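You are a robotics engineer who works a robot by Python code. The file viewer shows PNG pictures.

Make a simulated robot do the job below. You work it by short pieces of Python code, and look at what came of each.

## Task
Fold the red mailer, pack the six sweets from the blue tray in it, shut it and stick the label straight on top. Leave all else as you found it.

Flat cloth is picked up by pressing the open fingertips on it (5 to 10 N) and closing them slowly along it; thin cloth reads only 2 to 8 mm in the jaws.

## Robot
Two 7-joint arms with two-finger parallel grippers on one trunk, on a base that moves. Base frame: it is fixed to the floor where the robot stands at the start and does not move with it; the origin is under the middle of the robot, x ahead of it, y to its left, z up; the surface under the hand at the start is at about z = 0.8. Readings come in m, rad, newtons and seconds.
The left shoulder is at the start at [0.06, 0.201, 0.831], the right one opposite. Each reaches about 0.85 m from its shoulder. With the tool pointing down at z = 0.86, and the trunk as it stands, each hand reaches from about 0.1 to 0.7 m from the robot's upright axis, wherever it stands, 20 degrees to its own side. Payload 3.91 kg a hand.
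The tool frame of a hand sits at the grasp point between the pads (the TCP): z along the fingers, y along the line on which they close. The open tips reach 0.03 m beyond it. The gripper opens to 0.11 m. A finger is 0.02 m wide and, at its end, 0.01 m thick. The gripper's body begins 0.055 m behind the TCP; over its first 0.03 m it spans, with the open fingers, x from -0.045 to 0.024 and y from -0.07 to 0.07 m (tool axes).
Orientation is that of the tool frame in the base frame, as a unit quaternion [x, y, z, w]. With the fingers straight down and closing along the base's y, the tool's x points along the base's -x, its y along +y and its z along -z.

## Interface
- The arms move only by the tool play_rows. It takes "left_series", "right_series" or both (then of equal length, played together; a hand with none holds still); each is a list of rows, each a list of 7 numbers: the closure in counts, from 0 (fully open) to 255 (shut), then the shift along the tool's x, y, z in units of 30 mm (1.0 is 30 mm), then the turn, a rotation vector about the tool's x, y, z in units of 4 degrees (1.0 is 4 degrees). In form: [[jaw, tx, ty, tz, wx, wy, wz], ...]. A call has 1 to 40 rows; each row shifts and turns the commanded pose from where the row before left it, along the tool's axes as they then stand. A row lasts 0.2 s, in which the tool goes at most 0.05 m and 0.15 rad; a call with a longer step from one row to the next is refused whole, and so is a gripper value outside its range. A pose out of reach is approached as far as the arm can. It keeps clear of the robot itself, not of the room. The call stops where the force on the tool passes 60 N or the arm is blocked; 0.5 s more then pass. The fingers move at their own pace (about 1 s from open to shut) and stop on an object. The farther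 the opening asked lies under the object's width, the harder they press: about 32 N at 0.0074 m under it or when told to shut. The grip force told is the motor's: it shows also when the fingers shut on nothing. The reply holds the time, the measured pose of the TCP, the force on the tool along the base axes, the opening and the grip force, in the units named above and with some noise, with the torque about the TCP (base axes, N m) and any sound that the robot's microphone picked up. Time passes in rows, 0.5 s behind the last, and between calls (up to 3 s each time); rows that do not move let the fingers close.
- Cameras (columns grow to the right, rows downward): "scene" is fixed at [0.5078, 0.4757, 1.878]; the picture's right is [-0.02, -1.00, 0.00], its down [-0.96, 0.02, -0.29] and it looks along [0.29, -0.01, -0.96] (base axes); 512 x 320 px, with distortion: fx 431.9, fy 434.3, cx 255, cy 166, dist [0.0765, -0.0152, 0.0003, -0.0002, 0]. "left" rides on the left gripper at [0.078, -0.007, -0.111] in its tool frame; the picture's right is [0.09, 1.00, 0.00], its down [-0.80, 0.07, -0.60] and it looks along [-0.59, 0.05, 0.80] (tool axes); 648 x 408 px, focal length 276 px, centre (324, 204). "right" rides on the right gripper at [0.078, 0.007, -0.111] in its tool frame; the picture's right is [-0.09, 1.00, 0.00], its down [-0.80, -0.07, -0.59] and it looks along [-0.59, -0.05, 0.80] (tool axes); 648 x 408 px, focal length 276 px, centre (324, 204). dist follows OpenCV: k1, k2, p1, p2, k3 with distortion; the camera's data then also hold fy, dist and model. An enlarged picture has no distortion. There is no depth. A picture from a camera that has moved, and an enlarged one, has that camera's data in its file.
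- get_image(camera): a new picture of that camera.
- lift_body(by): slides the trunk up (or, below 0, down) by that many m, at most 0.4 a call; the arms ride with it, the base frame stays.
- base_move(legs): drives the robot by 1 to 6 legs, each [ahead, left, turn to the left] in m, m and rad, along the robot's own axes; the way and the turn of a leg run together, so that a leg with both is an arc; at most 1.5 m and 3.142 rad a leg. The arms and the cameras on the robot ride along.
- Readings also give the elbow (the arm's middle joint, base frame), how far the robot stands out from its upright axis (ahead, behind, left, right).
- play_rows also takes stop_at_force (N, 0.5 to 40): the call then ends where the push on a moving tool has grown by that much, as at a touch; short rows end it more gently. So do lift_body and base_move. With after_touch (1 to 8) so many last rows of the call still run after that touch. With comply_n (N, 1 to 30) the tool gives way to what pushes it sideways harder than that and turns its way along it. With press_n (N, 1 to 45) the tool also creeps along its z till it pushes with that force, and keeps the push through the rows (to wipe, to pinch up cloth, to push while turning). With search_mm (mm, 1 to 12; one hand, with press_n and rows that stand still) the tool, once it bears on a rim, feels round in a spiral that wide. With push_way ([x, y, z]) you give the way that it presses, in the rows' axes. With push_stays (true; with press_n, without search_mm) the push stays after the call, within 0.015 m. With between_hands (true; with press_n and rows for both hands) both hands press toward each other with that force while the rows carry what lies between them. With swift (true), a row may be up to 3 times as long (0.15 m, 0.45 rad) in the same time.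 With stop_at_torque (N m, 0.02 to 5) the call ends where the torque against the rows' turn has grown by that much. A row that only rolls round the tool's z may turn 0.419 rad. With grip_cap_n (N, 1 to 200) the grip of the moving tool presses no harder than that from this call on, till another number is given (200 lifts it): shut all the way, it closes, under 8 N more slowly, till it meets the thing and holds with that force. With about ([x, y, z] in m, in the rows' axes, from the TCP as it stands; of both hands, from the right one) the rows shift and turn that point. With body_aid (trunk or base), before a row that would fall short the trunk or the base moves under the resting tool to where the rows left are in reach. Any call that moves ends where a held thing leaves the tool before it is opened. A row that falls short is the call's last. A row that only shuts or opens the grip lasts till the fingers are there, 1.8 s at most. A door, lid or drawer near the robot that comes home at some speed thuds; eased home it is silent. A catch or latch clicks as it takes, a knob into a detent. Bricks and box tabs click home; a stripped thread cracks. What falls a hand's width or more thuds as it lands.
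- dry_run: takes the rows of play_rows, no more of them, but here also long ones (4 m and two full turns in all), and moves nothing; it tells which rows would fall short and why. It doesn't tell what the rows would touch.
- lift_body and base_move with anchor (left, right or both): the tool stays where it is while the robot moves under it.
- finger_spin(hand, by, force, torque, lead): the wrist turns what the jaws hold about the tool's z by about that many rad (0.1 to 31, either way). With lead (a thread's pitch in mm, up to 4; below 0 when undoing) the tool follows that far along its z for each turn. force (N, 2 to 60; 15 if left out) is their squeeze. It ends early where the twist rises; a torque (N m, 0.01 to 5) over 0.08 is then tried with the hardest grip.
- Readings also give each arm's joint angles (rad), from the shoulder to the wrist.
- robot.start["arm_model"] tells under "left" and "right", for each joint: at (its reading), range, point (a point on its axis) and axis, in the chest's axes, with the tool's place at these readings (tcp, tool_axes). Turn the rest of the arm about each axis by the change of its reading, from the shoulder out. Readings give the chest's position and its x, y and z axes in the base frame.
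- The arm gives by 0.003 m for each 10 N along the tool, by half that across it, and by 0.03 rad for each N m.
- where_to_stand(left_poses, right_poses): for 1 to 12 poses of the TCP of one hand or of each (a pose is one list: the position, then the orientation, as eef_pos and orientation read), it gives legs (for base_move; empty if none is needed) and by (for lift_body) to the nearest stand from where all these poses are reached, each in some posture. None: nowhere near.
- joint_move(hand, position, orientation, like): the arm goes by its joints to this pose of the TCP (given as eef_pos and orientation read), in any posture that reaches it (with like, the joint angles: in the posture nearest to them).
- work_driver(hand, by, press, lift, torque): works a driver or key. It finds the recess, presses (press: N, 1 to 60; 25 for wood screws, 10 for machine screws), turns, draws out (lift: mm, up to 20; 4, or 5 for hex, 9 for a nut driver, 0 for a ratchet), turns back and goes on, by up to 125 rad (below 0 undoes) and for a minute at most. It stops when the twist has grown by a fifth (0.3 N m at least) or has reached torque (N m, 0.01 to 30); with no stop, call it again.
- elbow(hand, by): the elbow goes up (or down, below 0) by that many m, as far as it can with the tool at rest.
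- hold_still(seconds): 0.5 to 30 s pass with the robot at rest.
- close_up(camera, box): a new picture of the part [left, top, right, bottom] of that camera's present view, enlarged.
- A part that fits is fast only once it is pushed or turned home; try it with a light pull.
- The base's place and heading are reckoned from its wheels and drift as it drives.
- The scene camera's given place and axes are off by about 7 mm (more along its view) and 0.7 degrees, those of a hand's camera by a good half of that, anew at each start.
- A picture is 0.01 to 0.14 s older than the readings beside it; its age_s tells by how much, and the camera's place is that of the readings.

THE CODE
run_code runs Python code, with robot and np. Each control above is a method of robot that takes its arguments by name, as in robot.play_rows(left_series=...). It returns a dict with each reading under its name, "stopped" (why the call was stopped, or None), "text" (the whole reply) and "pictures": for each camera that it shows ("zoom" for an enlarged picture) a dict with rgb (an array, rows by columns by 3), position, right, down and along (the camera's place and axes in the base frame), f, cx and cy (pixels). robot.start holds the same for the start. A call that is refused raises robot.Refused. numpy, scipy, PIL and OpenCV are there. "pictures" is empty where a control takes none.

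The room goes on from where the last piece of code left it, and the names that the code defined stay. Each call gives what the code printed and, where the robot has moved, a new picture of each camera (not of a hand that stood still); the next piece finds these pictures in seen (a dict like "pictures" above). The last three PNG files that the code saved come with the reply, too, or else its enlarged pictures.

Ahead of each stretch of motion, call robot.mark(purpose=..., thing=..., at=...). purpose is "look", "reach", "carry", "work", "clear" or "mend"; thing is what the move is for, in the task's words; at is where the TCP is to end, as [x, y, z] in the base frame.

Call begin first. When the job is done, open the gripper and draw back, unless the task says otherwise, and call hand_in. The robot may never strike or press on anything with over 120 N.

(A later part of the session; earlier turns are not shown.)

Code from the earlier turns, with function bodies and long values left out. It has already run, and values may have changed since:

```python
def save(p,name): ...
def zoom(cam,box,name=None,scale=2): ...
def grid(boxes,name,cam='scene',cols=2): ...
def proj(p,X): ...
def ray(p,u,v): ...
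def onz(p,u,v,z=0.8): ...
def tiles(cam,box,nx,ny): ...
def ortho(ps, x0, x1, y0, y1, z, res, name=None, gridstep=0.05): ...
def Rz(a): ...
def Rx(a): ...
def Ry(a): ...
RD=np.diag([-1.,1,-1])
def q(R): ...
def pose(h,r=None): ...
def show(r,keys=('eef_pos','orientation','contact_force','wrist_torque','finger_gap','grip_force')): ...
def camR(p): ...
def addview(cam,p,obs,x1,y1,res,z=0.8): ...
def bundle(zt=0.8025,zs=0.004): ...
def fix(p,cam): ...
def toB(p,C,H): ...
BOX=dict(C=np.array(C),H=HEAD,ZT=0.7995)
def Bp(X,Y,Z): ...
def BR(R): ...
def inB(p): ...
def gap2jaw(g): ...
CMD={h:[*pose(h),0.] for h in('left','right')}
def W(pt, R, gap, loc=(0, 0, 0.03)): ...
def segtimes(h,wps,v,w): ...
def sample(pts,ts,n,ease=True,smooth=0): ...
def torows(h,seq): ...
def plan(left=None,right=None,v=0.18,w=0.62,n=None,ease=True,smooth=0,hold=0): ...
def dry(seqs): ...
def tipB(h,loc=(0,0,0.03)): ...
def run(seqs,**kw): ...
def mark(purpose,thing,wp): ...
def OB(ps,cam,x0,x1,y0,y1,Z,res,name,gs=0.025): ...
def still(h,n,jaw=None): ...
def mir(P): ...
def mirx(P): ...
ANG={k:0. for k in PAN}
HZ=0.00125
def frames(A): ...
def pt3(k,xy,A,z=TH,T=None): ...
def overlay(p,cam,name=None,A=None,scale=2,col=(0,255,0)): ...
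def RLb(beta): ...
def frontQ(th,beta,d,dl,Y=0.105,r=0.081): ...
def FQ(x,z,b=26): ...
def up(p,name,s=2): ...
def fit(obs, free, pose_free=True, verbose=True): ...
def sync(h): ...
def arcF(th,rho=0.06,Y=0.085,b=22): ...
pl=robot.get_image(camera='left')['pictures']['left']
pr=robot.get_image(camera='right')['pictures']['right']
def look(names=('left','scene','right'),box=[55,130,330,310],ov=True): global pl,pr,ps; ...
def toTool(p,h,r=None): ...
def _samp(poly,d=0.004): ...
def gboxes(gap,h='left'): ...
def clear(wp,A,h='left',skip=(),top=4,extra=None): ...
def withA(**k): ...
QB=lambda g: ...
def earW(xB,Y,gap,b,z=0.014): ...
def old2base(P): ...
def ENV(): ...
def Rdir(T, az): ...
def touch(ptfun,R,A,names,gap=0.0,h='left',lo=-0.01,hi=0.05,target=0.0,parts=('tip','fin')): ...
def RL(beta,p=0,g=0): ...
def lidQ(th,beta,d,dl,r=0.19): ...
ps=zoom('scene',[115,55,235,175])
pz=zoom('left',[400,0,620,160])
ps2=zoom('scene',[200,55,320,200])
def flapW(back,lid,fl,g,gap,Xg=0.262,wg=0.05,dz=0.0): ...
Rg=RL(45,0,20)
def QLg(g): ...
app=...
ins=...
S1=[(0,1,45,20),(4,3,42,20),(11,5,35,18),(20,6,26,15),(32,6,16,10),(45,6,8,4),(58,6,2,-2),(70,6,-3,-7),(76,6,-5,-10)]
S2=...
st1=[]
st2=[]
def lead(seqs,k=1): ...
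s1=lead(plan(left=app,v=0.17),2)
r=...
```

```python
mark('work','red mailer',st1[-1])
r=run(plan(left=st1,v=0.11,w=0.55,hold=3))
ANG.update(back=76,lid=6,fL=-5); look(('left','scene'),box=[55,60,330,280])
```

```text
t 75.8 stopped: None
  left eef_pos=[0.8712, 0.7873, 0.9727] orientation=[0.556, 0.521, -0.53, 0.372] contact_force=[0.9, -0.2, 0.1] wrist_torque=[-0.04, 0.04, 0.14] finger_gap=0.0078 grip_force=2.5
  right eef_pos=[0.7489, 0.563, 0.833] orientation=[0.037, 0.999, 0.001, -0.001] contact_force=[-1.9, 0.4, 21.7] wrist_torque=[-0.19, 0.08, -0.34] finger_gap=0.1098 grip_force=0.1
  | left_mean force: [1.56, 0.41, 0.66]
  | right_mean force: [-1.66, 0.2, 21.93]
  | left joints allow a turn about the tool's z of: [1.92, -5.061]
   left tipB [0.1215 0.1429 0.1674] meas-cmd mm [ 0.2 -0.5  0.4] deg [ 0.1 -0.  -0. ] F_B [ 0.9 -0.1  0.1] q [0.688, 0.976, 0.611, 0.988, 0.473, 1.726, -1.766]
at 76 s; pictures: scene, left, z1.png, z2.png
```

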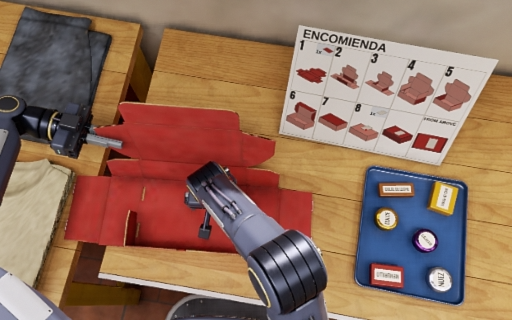

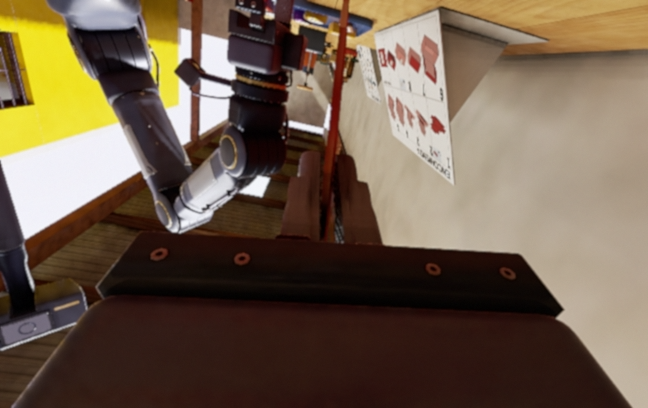

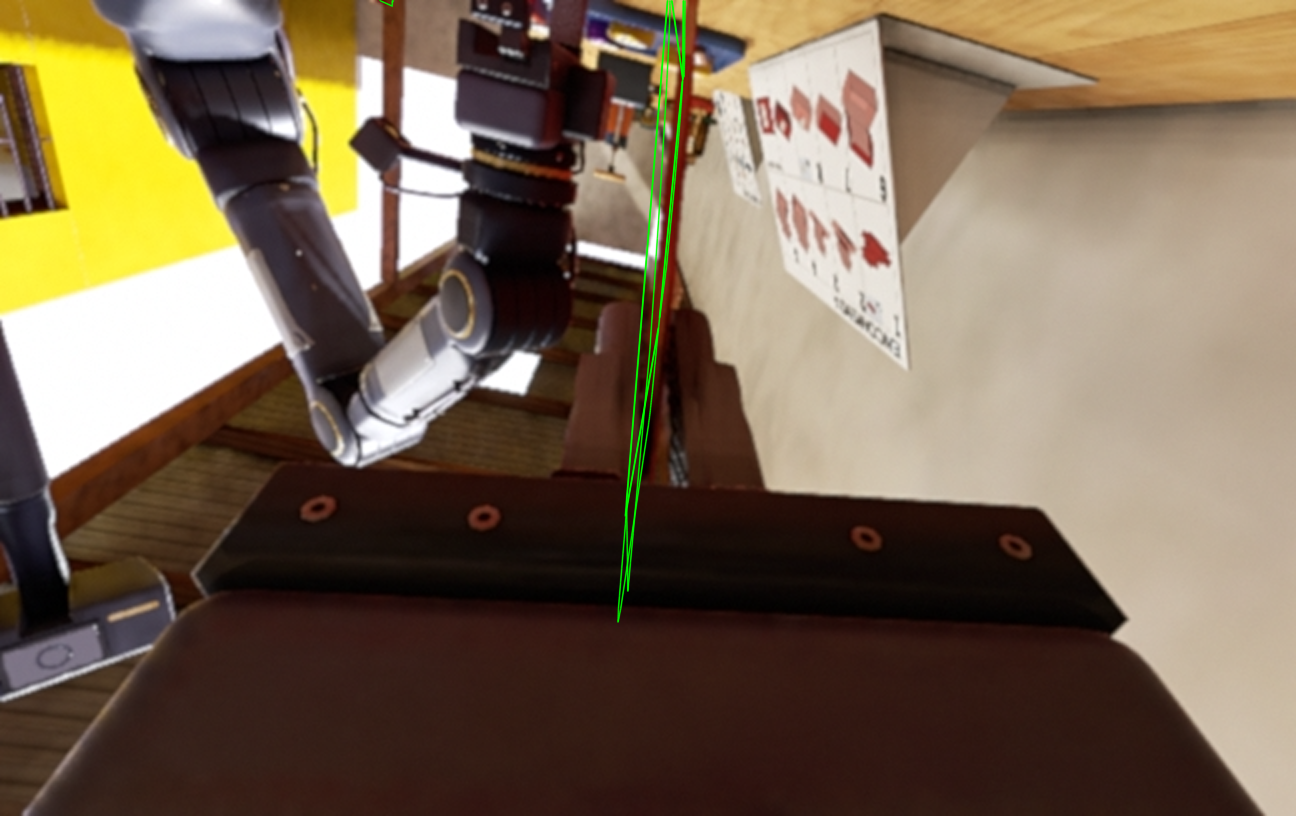

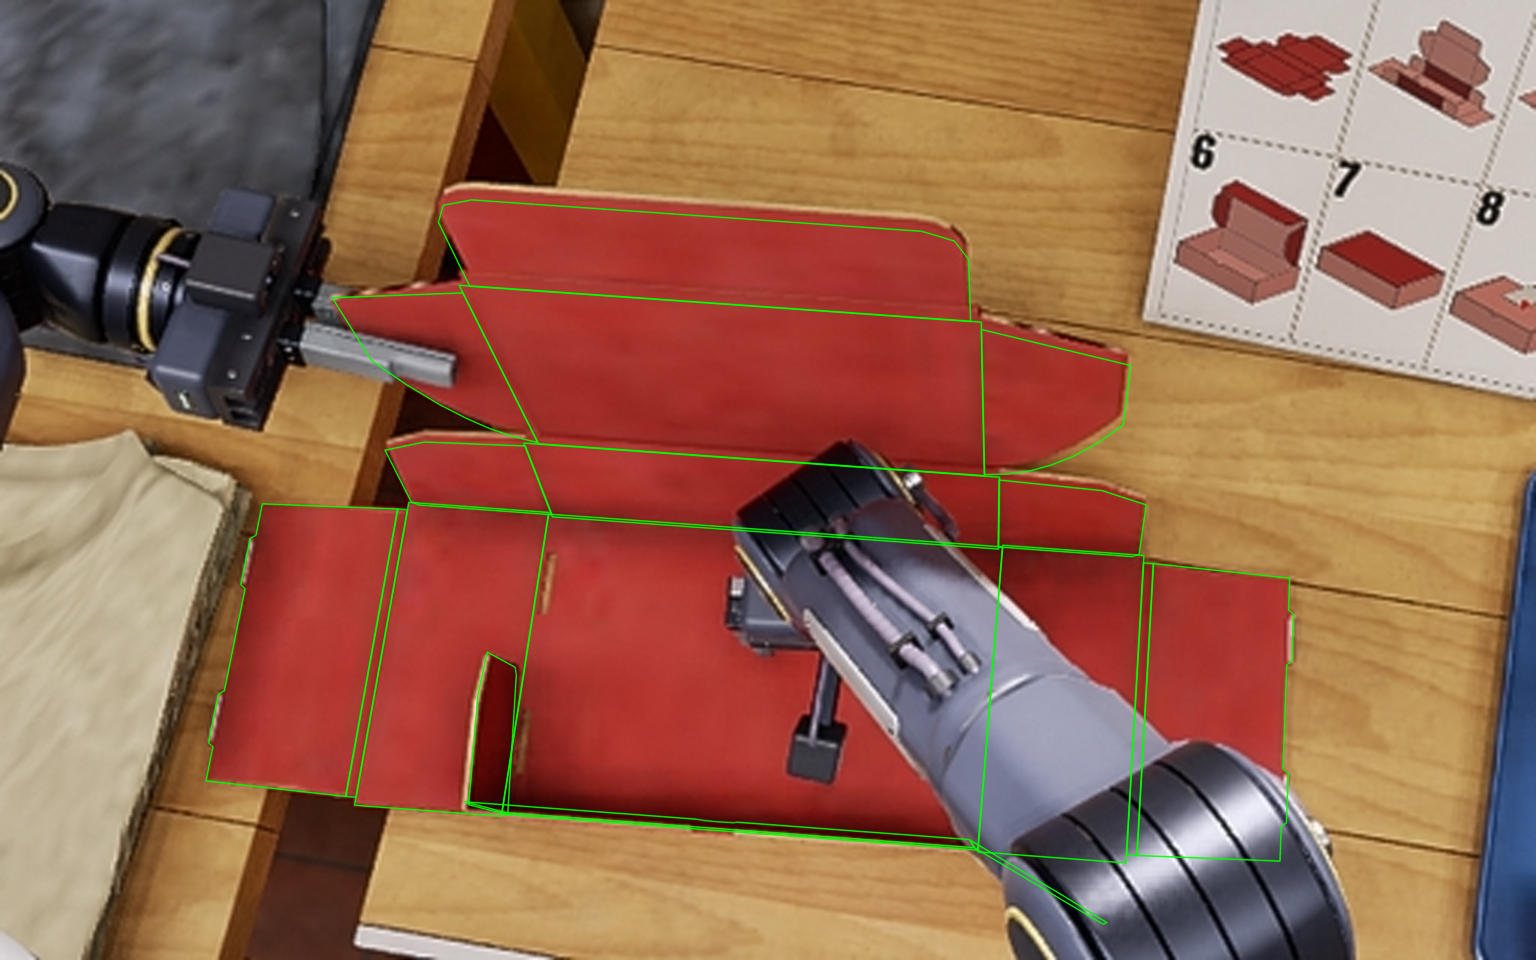

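```python
mark('work','red mailer',CMD['left'])
r=run(still('left',2,jaw=255))
sync('right')
wr=[W((0.018,-0.066,0.022),RD,0.11),W((0.01,-0.285,0.04),RD,0.11)]
S2=[(76,10,-5,-10,0.001),(86,11,-6,-10,0.002),(97,11,-7,-10,0.002),(110,10,-9,-10,0.001),(124,8,-12,-10,0),(136,5,-15,-10,0),(143,2,-17,-10,0)]
st2=[]
for b,l,f,g,dz in S2:
    w_,A=flapW(b,l,f,g,0.0,dz=dz); st2.append(w_); print(b,clear(w_,A,extra=ENV(),skip=['fL'],top=2),clear(wr[-1],A,'right',top=2))
mark('clear','red mailer',wr[-1])
r=run(plan(left=st2[:1],right=wr,v=0.2))
sq=plan(left=st2[1:],v=0.11,w=0.55,hold=2); dry(sq)
mark('work','red mailer',st2[-1]); r=run(sq)
ANG.update(back=143,lid=2,fL=-17,eBL=-20,eBR=-20); look(('left','scene','right'),box=[55,130,330,320])
```

```text
t 76.8 stopped: None
  left eef_pos=[0.8713, 0.7871, 0.9731] orientation=[0.555, 0.521, -0.531, 0.373] contact_force=[1.0, -0.8, 0.2] wrist_torque=[-0.01, 0.01, 0.13] finger_gap=0.0024 grip_force=22.8
  right eef_pos=[0.7489, 0.563, 0.833] orientation=[0.037, 0.999, 0.001, -0.001] contact_force=[-1.1, -0.5, 20.7] wrist_torque=[-0.15, 0.06, -0.29] finger_gap=0.1098 grip_force=0.1
  | left_mean force: [1.43, -0.57, 0.23]
  | right_mean force: [-1.6, -0.13, 21.47]
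  | left joints allow a turn about the tool's z of: [1.92, -5.061]
   left tipB [0.1217 0.1427 0.1679] meas-cmd mm [ 0.3 -0.7  0.8] deg [-0.1  0.   0. ] F_B [ 1.1 -0.7  0.2] q [0.689, 0.974, 0.613, 0.991, 0.475, 1.723, -1.766]
76 [(17.7, 'tipm', 'lid'), (17.7, 'tipp', 'lid')] [(37.5, 'tipp', 'iR'), (37.5, 'tipp', 'sR')]
86 [(17.7, 'tipm', 'lid'), (17.7, 'tipp', 'lid')] [(37.5, 'tipp', 'iR'), (37.5, 'tipp', 'sR')]
97 [(17.7, 'tipm', 'lid'), (17.7, 'tipp', 'lid')] [(27.0, 'body', 'fR'), (32.4, 'sldp', 'fR')]
110 [(17.7, 'tipm', 'lid'), (17.8, 'tipp', 'lid')] [(17.9, 'sldp', 'fR'), (24.0, 'finp', 'fR')]
124 [(17.6, 'tipm', 'lid'), (17.6, 'tipp', 'lid')] [(17.7, 'sldp', 'fR'), (18.7, 'finp', 'fR')]
136 [(17.6, 'tipm', 'lid'), (17.6, 'tipp', 'lid')] [(22.9, 'tipp', 'eBR'), (23.3, 'finp', 'eBR')]
143 [(17.1, 'tipm', 'eFL'), (17.6, 'tipm', 'lid')] [(18.2, 'tipp', 'eBR'), (24.4, 'finp', 'eBR')]
t 78.8 stopped: None
  left eef_pos=[0.8652, 0.7868, 0.9746] orientation=[0.571, 0.507, -0.514, 0.391] contact_force=[0.3, -1.1, 0.4] wrist_torque=[0.03, 0.32, 0.05] finger_gap=0.0024 grip_force=22.6
  right eef_pos=[0.7155, 0.3396, 0.8674] orientation=[0.043, 0.999, 0.001, -0.001] contact_force=[-0.5, -0.1, -0.2] wrist_torque=[-0.03, 0.0, 0.04] finger_gap=0.11 grip_force=0.0
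  | left joints allow a turn about the tool's z of: [1.92, -5.061]
  | right joints allow a turn about the tool's z of: [3.84, -3.665]
   left tipB [0.1159 0.1419 0.1691] meas-cmd mm [ 0.6 -1.6  0.3] deg [-0.   0.3  0. ] F_B [ 0.4 -1.1  0.4] q [0.714, 0.948, 0.628, 1.04, 0.469, 1.696, -1.838]
   right tipB [ 0.012  -0.288   0.0369] meas-cmd mm [ 1.8 -3.2 -3.1] deg [0.1 0.1 0.5] F_B [-0.5 -0.1 -0.2] q [-0.363, 0.438, -0.34, 1.951, -0.286, 0.815, 0.279]
dry(13 rows): every row is in reach
t 81.6 stopped: None
  left eef_pos=[0.7035, 0.8006, 0.9189] orientation=[0.793, 0.184, -0.191, 0.548] contact_force=[1.3, -0.3, 7.3] wrist_torque=[-0.43, -0.42, 0.11] finger_gap=0.0025 grip_force=23.3
  right eef_pos=[0.7157, 0.3401, 0.8671] orientation=[0.044, 0.999, 0.0, -0.001] contact_force=[0.8, 0.7, 0.1] wrist_torque=[0.02, -0.01, -0.03] finger_gap=0.11 grip_force=0.0
  | left_mean force: [2.25, -0.51, 7.09]
  | right_mean force: [-0.16, 0.08, 0.37]
  | left joints allow a turn about the tool's z of: [1.222, -6.283]
   left tipB [-0.0438  0.1414  0.1086] meas-cmd mm [ 1.9 -1.2  2.8] deg [-0.7 -1.3  0.2] F_B [ 1.3 -0.2  7.3] q [1.347, 0.764, 1.044, 1.785, 0.171, 1.307, -3.016]
at 82 s; pictures: scene, right, left, z1.png, z2.png, z3.png
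```

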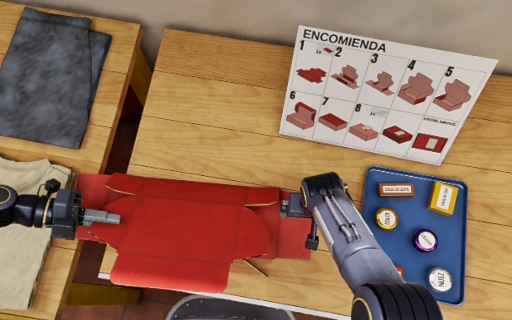

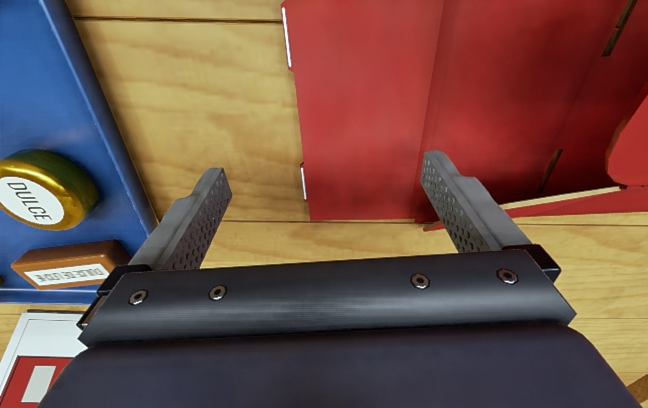

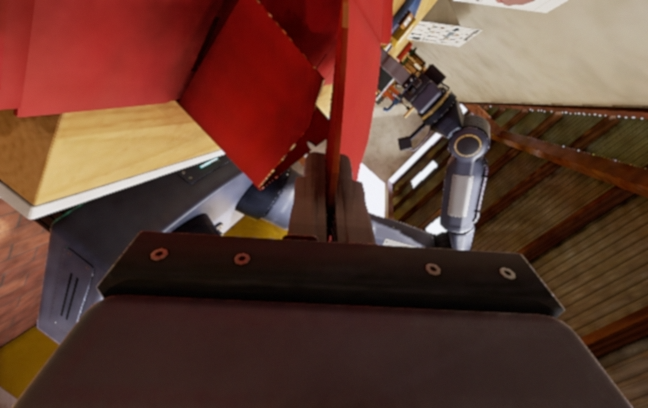

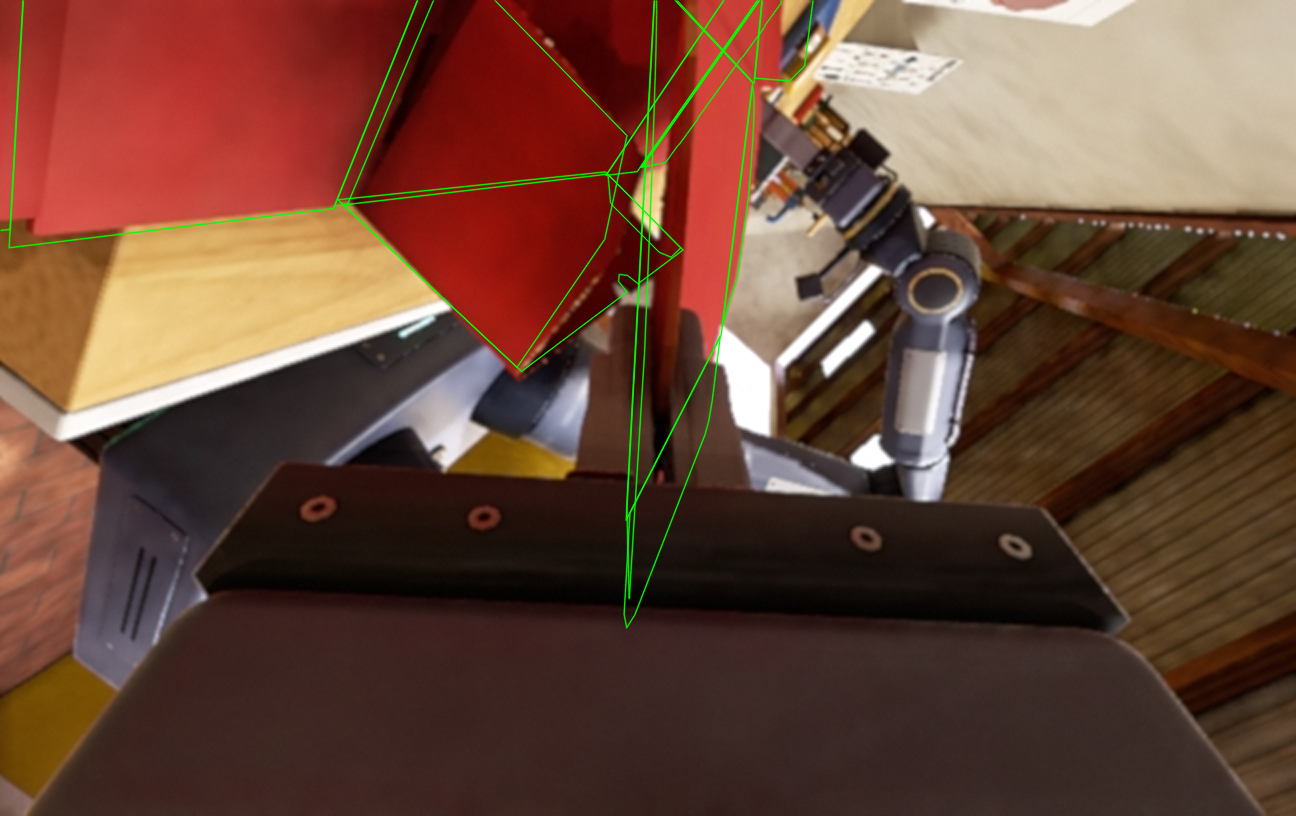

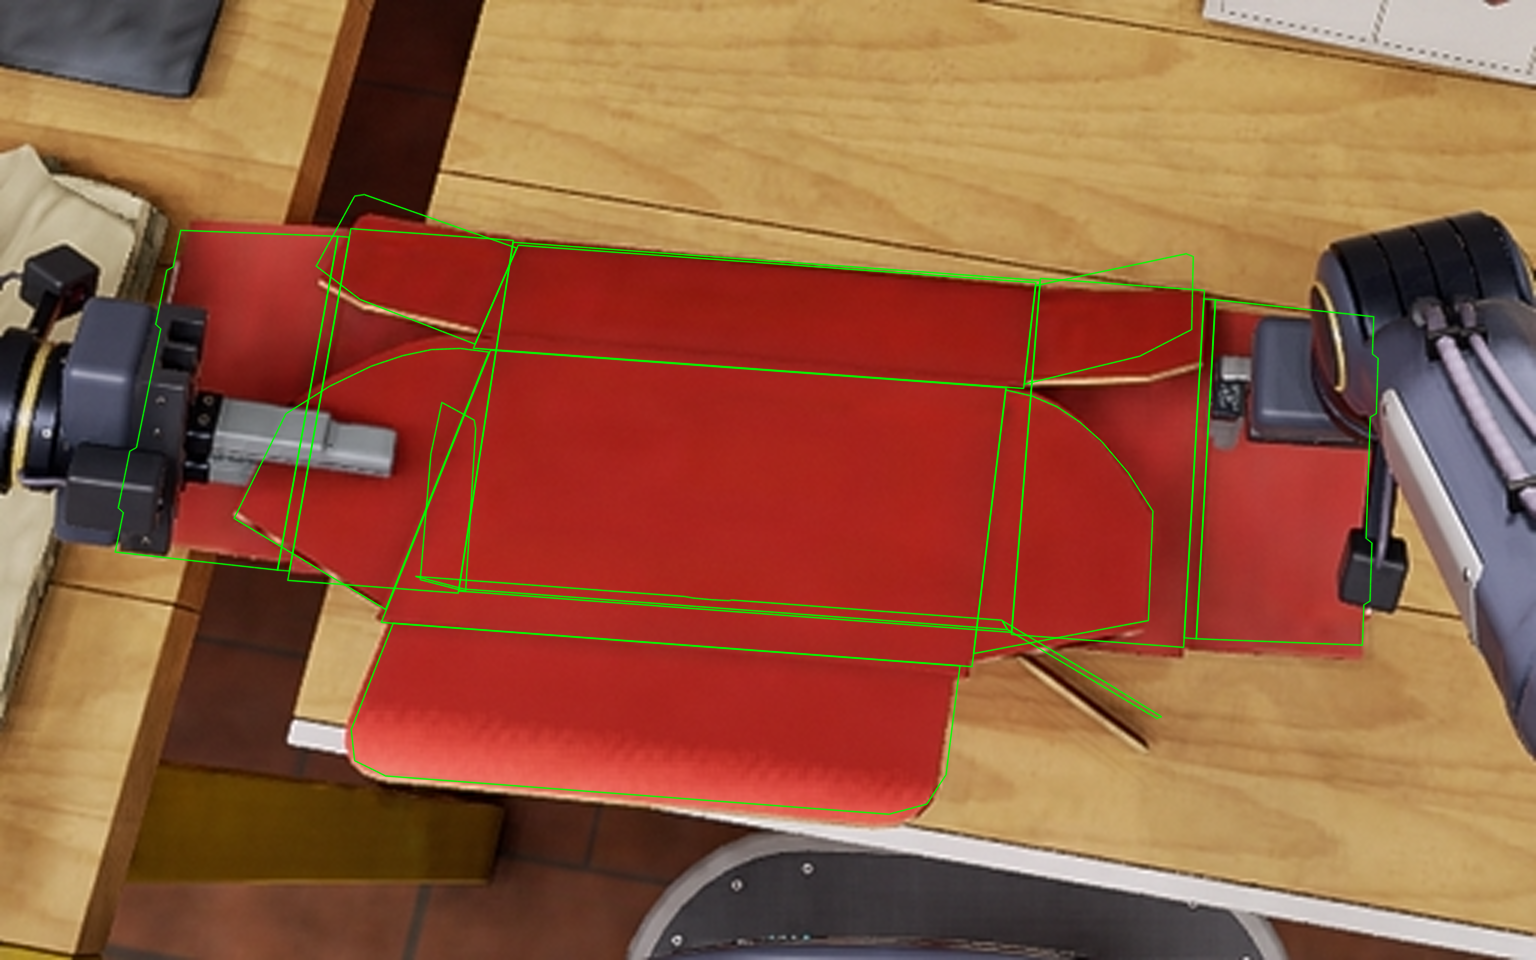

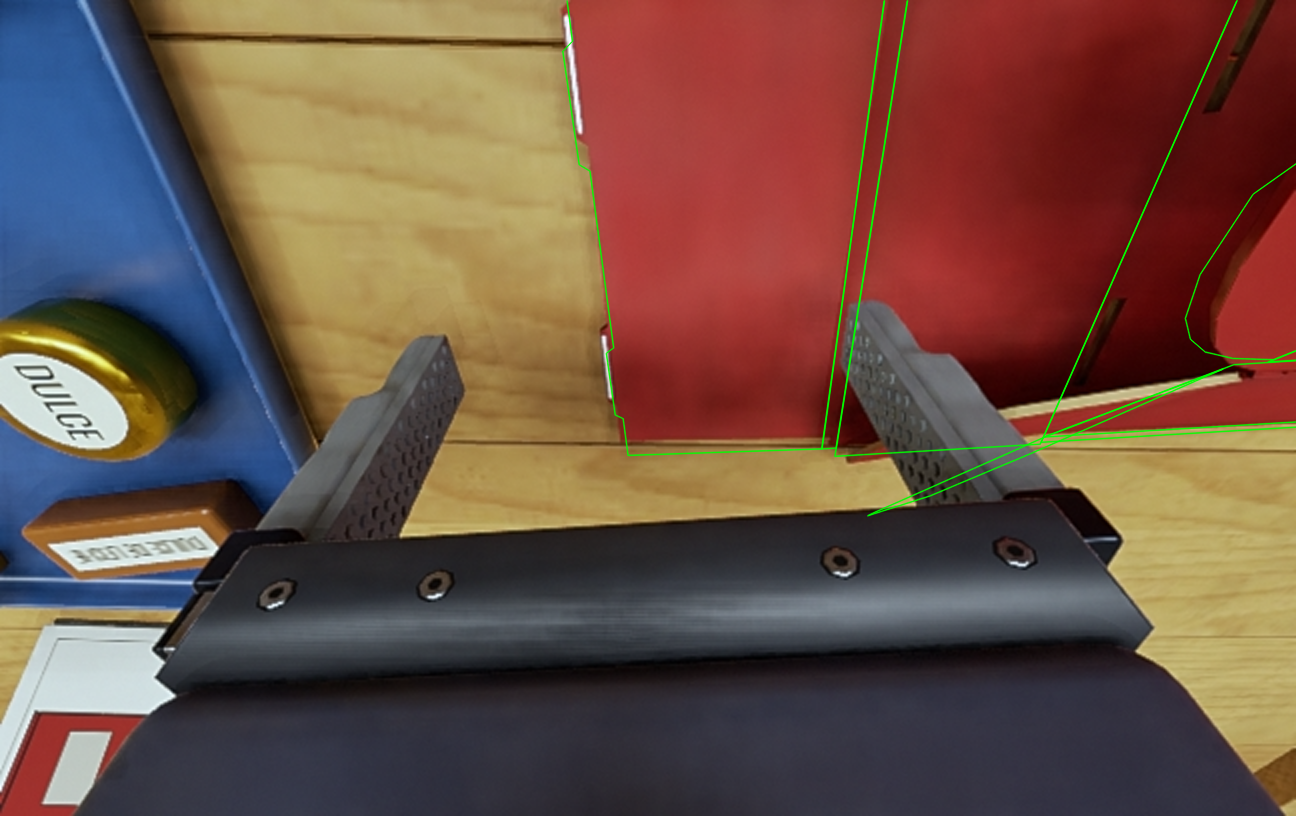

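```python
pz=zoom('left',[230,0,400,200]); up(pz,'z1.png',2)
fit([(ps,'scene','iL',(0.0812,0.3016),(192,221),3),(ps,'scene','iR',(-0.0812,-0.3016),(1361,660),3),(ps,'scene','oR',(-0.0885,-0.2162),(1184,657),3),(ps,'scene','back',(0.169,-0.1313),(1027,382),3,0),(ps,'scene','back',(0.169,0.1313),(478,332),3,0),(ps,'scene','lid',(0.339,-0.123),(968,676),3,0),(ps,'scene','eBR',(0.1505,-0.2132),(1200,366),3,0.00125),(ps,'scene','eBL',(0.1505,0.2132),(320,283),3,0.00125),(ps,'scene','eFR',(-0.1505,-0.2132),(1145,745),3,0.00125),(ps,'scene','fL',(0.307,0.195),(237,513),3,0.00125),
(pl,'left','front',(-0.1683,0.1313),(518,381),2,0),(pl,'left','oL',(-0.0885,0.2162),(35,234),2)],['back','lid','eBL','eBR','eFR','front','fL'])
im=overlay(pz,'left','z2.png')
```

```text
shift mm [-1.  -2.1] dH -1.1 {'back': np.float64(139.4), 'lid': np.float64(8.9), 'eBL': np.float64(-5.4), 'eBR': np.float64(-4.6), 'eFR': np.float64(-31.2), 'front': np.float64(85.2), 'fL': np.float64(-17.8)} res mm [-1.2 -0.   0.8 -0.6 -0.2  0.2  0.9  0.3 -0.2 -0.1  1.1 -0.1  1.5  0.
 -0.  -0.   1.7  1.2  0.3  0.1 -0.5 -1.8 -4.2 -0.1]
{'C': array([0.72969306, 0.62537115]), 'H': np.float64(-6.515891167608299), 'ZT': 0.8005}
at 82 s; pictures: z1.png, z2.png
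```

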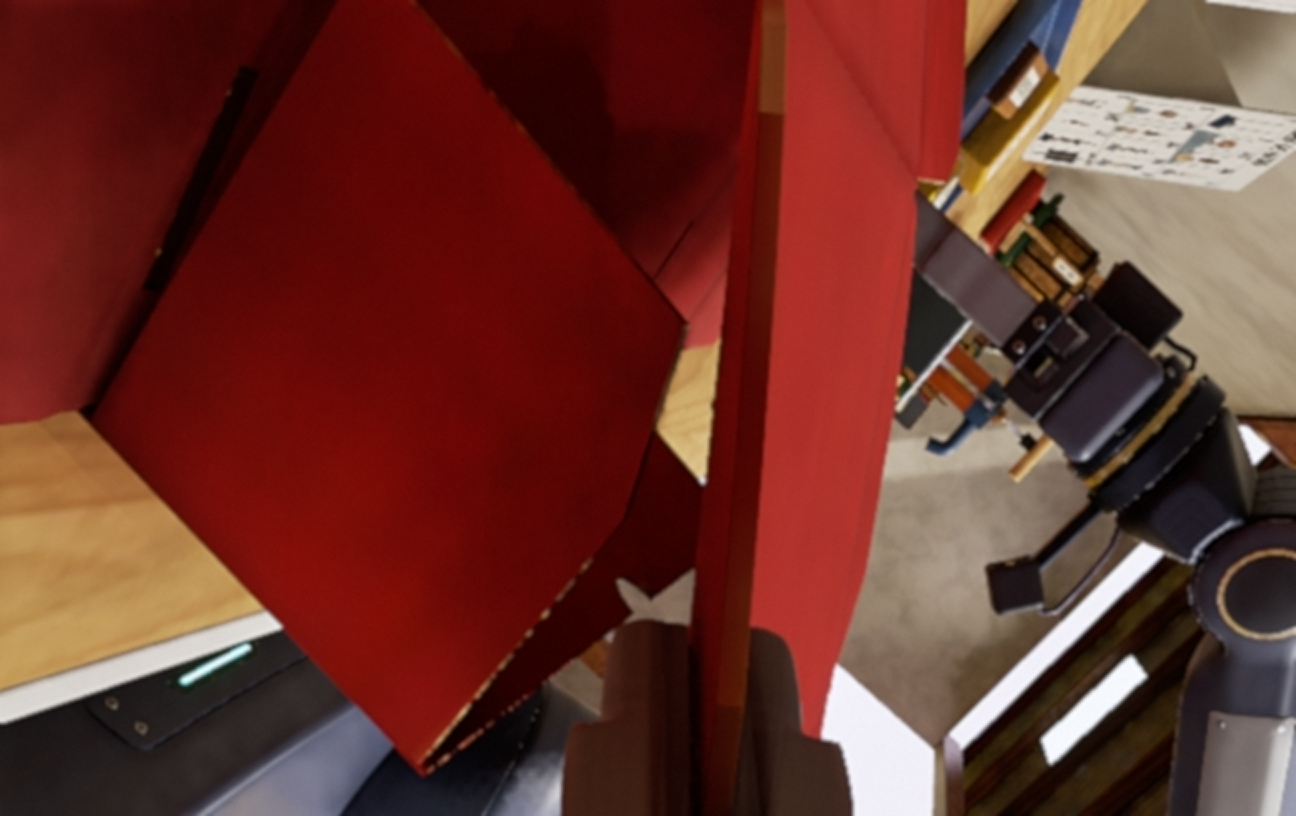

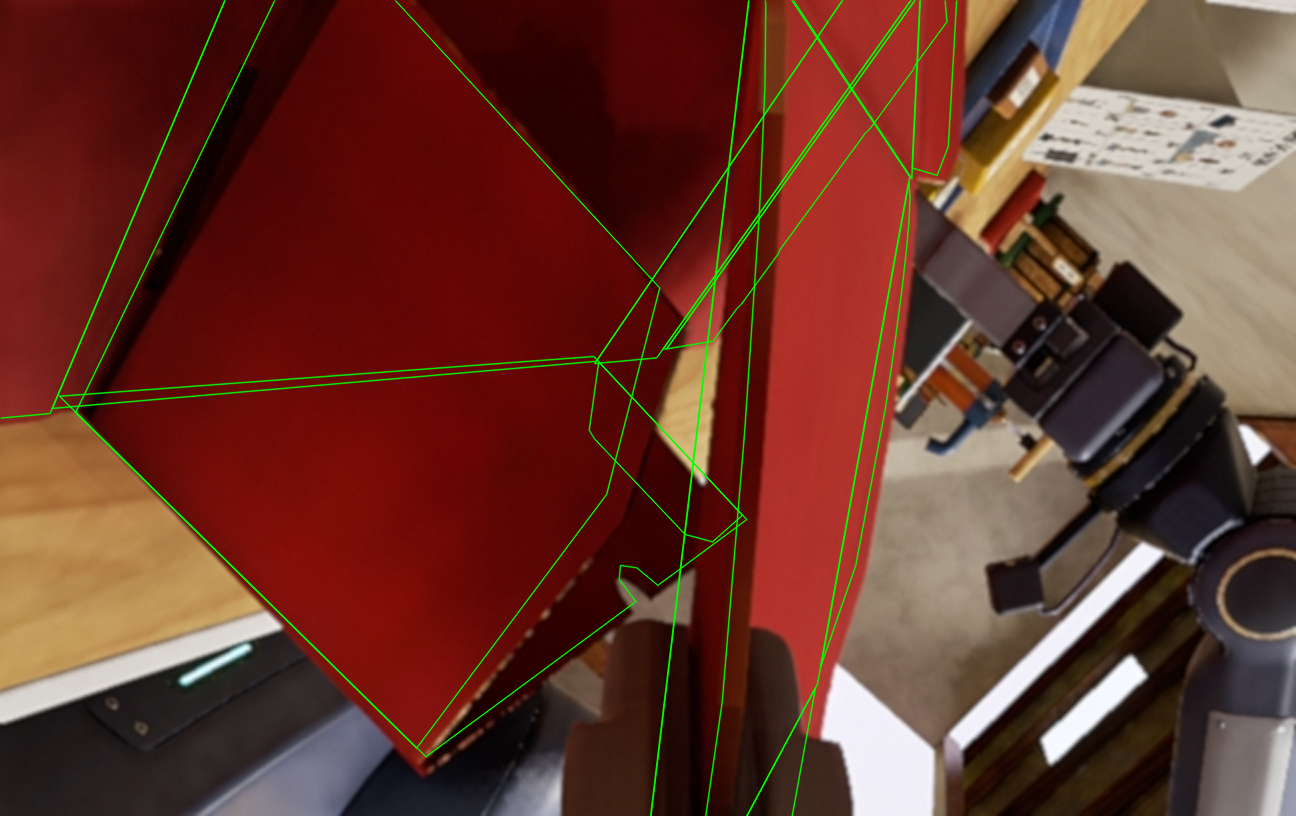

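```python
# keep the path in the frame in which the grip was taken
Cn,Hn=BOX['C'].copy(),BOX['H']
BOX['C']=np.array([0.73067838,0.62748328]); BOX['H']=-5.417
b1=[flapW(b,l,f,-10,0.0,dz=dz)[0] for b,l,f,dz in[(136,5,-15,0),(124,7,-12,0),(110,6,-9,0.001),(97,4,-6,0.001),(88,3,-4,0.001)]]
b2=[flapW(b,l,f,-10,0.0,dz=dz)[0] for b,l,f,dz in[(78,1,-1,0.0005),(68,-1,2,0.0005)]]
BOX['C'],BOX['H']=Cn,Hn
mark('work','red mailer',b2[-1])
r=run(plan(left=b1,v=0.13,w=0.65))
wr=[W((-0.01,-0.068,0.02),RD,0.11)]
r=run(plan(left=b2,right=wr,v=0.2,hold=2))
ANG.update(back=68,lid=-1,fL=2,eBL=0,eBR=0); look(('left','scene','right'),box=[55,60,330,280])
```

```text
t 84.6 stopped: None
  left eef_pos=[0.8392, 0.7887, 0.9771] orientation=[0.589, 0.491, -0.485, 0.42] contact_force=[0.7, 0.3, 2.7] wrist_torque=[0.11, -0.07, 0.05] finger_gap=0.0026 grip_force=22.1
  right eef_pos=[0.7154, 0.3396, 0.8671] orientation=[0.044, 0.999, 0.0, 0.0] contact_force=[0.0, -0.7, 0.3] wrist_torque=[0.0, -0.01, 0.01] finger_gap=0.11 grip_force=0.1
  | left joints allow a turn about the tool's z of: [1.92, -5.236]
   left tipB [0.0888 0.1452 0.1713] meas-cmd mm [ 0.4 -2.2 -0.1] deg [ 0.1 -0.1 -0.1] F_B [0.7 0.4 2.7] q [0.864, 0.916, 0.82, 1.197, 0.363, 1.59, -1.894]
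t 86.8 stopped: None
  left eef_pos=[0.9009, 0.7845, 0.9634] orientation=[0.462, 0.611, -0.559, 0.317] contact_force=[0.3, 0.1, 1.8] wrist_torque=[0.01, 0.01, 0.02] finger_gap=0.0026 grip_force=22.9
  right eef_pos=[0.7112, 0.5585, 0.8472] orientation=[0.052, 0.999, 0.0, -0.003] contact_force=[0.0, 0.5, -0.2] wrist_torque=[0.01, -0.03, -0.02] finger_gap=0.11 grip_force=0.1
  | left_mean force: [1.39, 0.0, 2.54]
  | right_mean force: [0.26, 0.42, -0.04]
  | left joints allow a turn about the tool's z of: [2.094, -4.712]
  | right joints allow a turn about the tool's z of: [3.142, -4.363]
   left tipB [0.1515 0.148  0.1577] meas-cmd mm [ 1.8 -0.8 -0.7] deg [ 0. -0. -0.] F_B [0.3 0.1 1.8] q [0.689, 1.038, 0.695, 0.913, 0.408, 1.653, -1.438]
   right tipB [-0.011  -0.0685  0.0167] meas-cmd mm [-0.8 -0.4 -3.3] deg [0.  0.3 0.6] F_B [-0.1  0.5 -0.2] q [-0.759, 0.754, -0.218, 1.792, -0.19, 0.815, 0.775]
at 87 s; pictures: scene, right, left, z1.png, z2.png, z3.png
```

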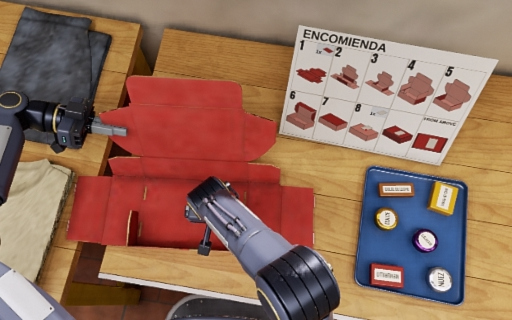

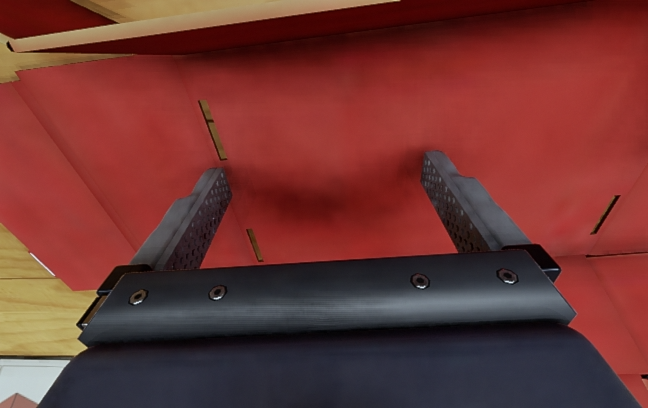

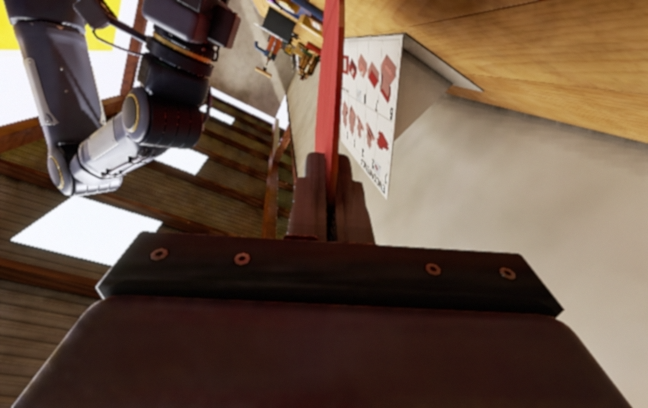

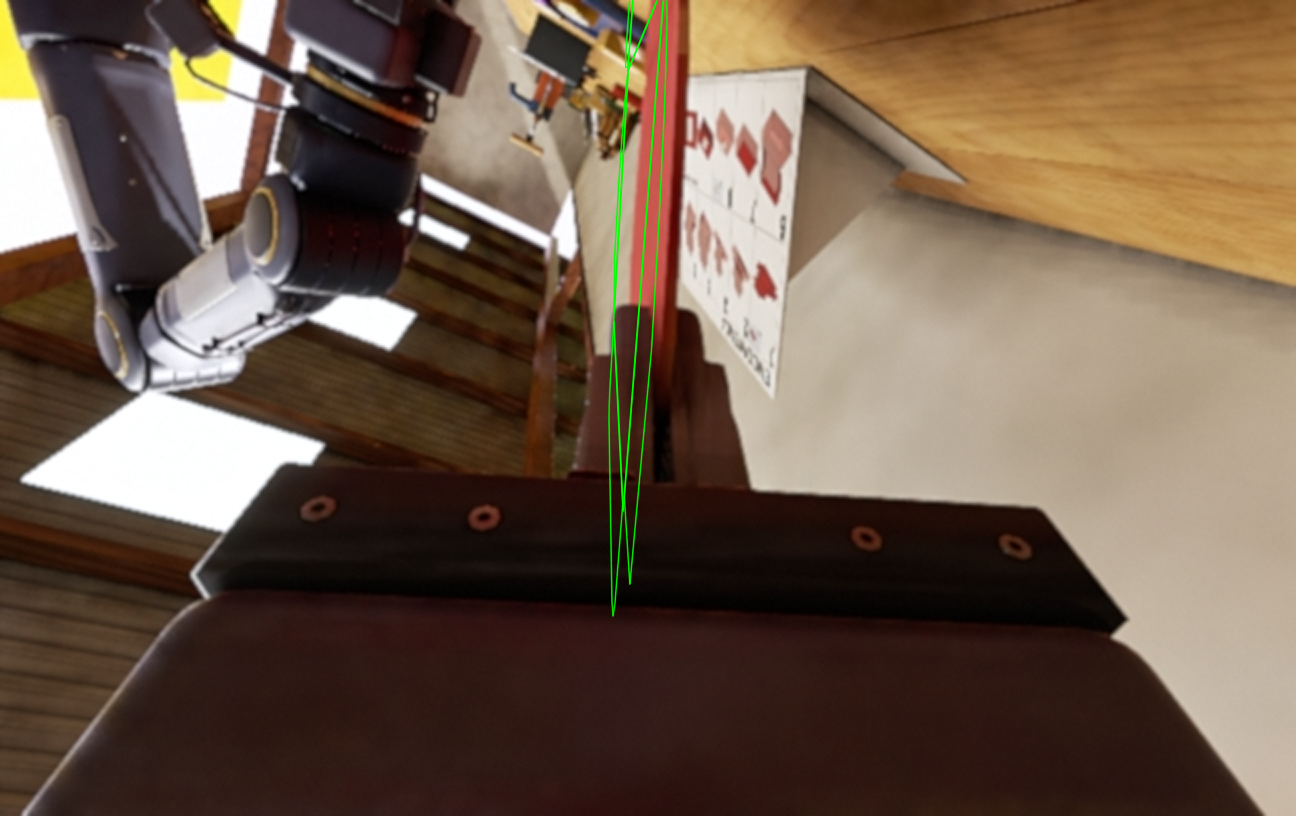

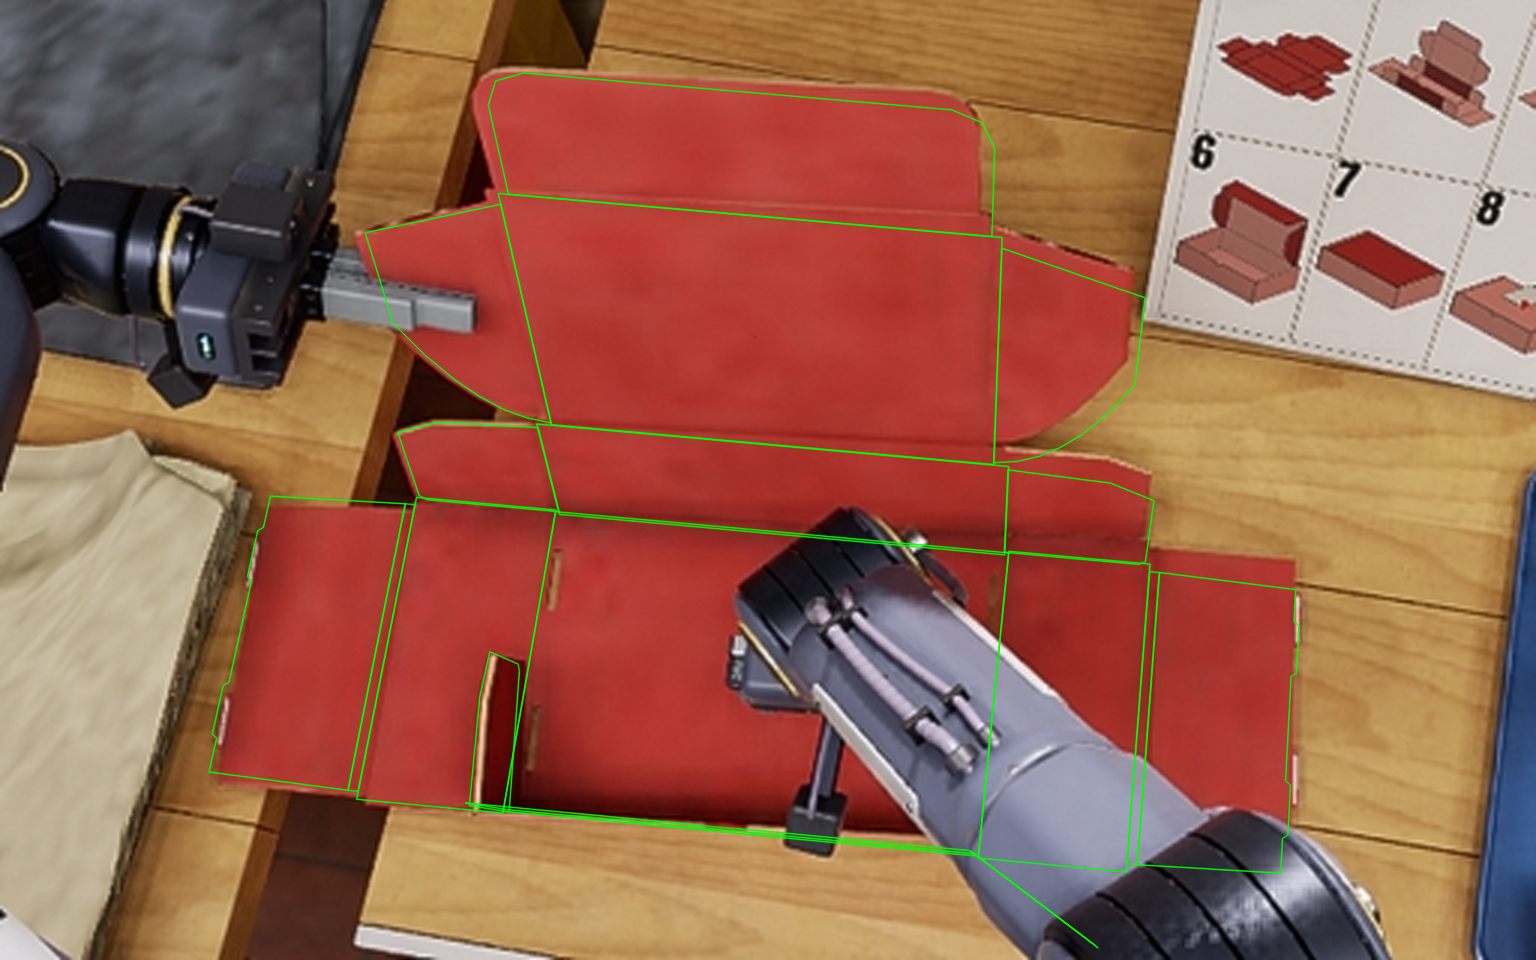

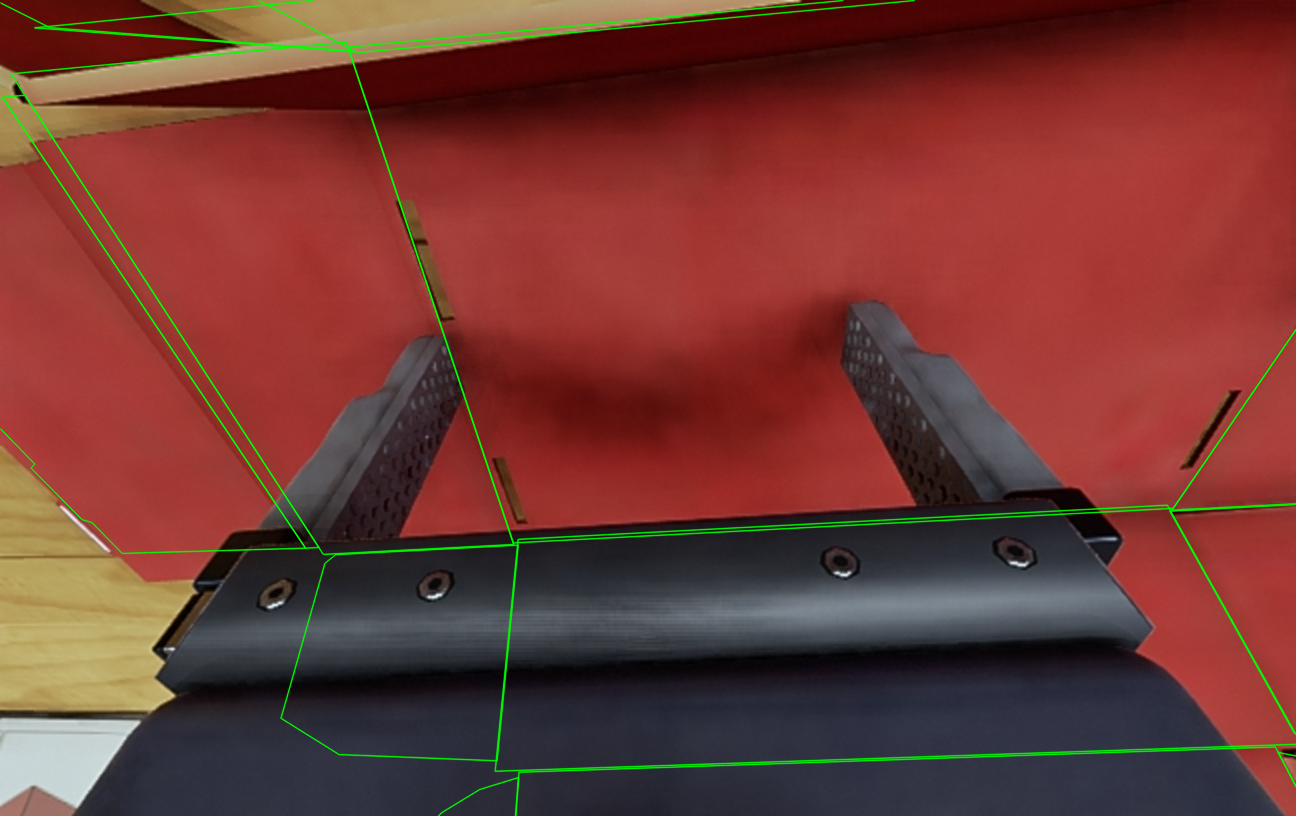

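```python
fit([(ps,'scene','iL',(0.0812,0.3016),(267,507),3),(ps,'scene','iL',(-0.0812,0.3016),(215,783),3),(ps,'scene','iR',(0.0812,-0.3016),(1295,561),3),(ps,'scene','floor',(0.0462,0.1275),(555,578),3),(ps,'scene','floor',(-0.0462,0.1275),(533,738),3),
(ps,'scene','lid',(0.339,0.123),(487,191),3),(ps,'scene','lid',(0.339,-0.123),(992,213),3),(ps,'scene','eBL',(0.1505,0.2132),(394,432),3),(ps,'scene','eBR',(0.1505,-0.2132),(1151,473),3),(ps,'scene','back',(0.169,-0.1313),(1003,447),3),(ps,'scene','eFL',(-0.1505,0.2132),(494,655),3,0.00125),(ps,'scene','front',(-0.1683,0.1313),(474,812),3,0.00125),
(pr,'right','floor',(0.0462,0.1275),(1211,429),2),(pr,'right','floor',(0.0462,-0.1275),(510,491),2),(pr,'right','floor',(-0.0462,-0.1275),(427,261),2),(pr,'right','iR',(0.0812,-0.3016),(147,582),2)],['back','lid','front','eFL','eBL','eBR'])
sync('right')
wr=[W((-0.004,-0.063,0.007),RD,0.11)]
mark('work','red mailer',wr[-1]); r=run(plan(right=wr,n=1)); r=run(still('right',3),press_n=20,push_stays=True)
p0,R0,_=CMD['left']
mark('clear','red mailer',(p0-R0[:,2]*0.06,))
wl=[(p0,R0,gap2jaw(0.03)),(p0-R0[:,2]*0.01,R0,gap2jaw(0.05)),(p0-R0[:,2]*0.04+R0[:,1]*0.005,R0,gap2jaw(0.06)),(p0-R0[:,2]*0.068+R0[:,1]*0.008,R0,gap2jaw(0.06))]
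r=run({'left':wl})
ANG.update(back=63); look(('left','scene','right'),box=[55,60,330,280])
```

```text
shift mm [ 5.5 -2.6] dH 2.28 {'back': np.float64(68.1), 'lid': np.float64(-1.5), 'front': np.float64(82.7), 'eFL': np.float64(87.2), 'eBL': np.float64(-2.3), 'eBR': np.float64(-1.4)} res mm [-0.6 -0.7  0.4  0.3 -0.4 -0.9 -0.6  0.7  0.  -0.1  0.4 -0.8  0.4  0.9
 -0.  -0.  -0.1  0.   1.2  0.1 -0.   0.3  0.6 -0.1 -0.5 -0.   0.2 -0.6
 -0.1 -0.1  1.4 -1.5]
{'C': array([0.73517885, 0.62277535]), 'H': np.float64(-4.234796422075267), 'ZT': 0.8005}
t 87.5 stopped: None
  left eef_pos=[0.9011, 0.7845, 0.9633] orientation=[0.462, 0.611, -0.559, 0.317] contact_force=[2.3, 1.5, 2.8] wrist_torque=[-0.02, 0.0, 0.05] finger_gap=0.0026 grip_force=22.2
  right eef_pos=[0.7258, 0.5608, 0.8379] orientation=[0.038, 0.999, 0.0, 0.001] contact_force=[-1.3, -0.3, 0.4] wrist_torque=[0.0, -0.03, 0.02] finger_gap=0.11 grip_force=0.0
  | right joints allow a turn about the tool's z of: [3.316, -4.363]
   right tipB [-0.0047 -0.0625  0.0074] meas-cmd mm [-0.7  0.6  0.4] deg [-0.  -0.1 -0.1] F_B [-1.3 -0.4  0.4] q [-0.731, 0.798, -0.213, 1.747, -0.197, 0.808, 0.738]
t 88.2 stopped: None
  left eef_pos=[0.8993, 0.783, 0.964] orientation=[0.465, 0.609, -0.558, 0.319] contact_force=[1.8, 1.1, 2.3] wrist_torque=[0.0, 0.0, 0.02] finger_gap=0.0026 grip_force=22.4
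  right eef_pos=[0.7249, 0.5604, 0.8336] orientation=[0.039, 0.999, -0.001, 0.002] contact_force=[-1.6, -1.6, 22.7] wrist_torque=[-0.11, 0.09, 0.06] finger_gap=0.1099 grip_force=0.0
  | left_mean force: [1.8, -0.2, 2.59]
  | right_mean force: [-0.95, -1.15, 8.86]
  | right joints allow a turn about the tool's z of: [3.316, -4.363]
   right tipB [-0.0055 -0.063   0.0031] meas-cmd mm [-0.3 -0.2  6.8] deg [0. 0. 0.] F_B [-1.5 -1.7 22.7] q [-0.728, 0.81, -0.213, 1.747, -0.199, 0.792, 0.738]
t 89.9 stopped: None
  left eef_pos=[0.9152, 0.8491, 0.9718] orientation=[0.463, 0.611, -0.559, 0.318] contact_force=[0.0, 0.6, 0.0] wrist_torque=[-0.01, -0.03, -0.02] finger_gap=0.0597 grip_force=0.2
  right eef_pos=[0.7249, 0.5604, 0.8336] orientation=[0.039, 0.999, -0.001, 0.001] contact_force=[-3.0, -1.5, 19.0] wrist_torque=[-0.07, 0.11, 0.0] finger_gap=0.1099 grip_force=0.1
  | left joints allow a turn about the tool's z of: [1.745, -4.363]
   left tipB [0.1611 0.2095 0.1661] meas-cmd mm [-0.  -2.1 -1. ] deg [ 0.  -0.1 -0. ] F_B [-0.   0.6  0. ] q [0.661, 1.143, 0.681, 0.553, 0.393, 1.911, -1.368]
at 90 s; pictures: scene, right, left, z1.png, z2.png, z3.png
```

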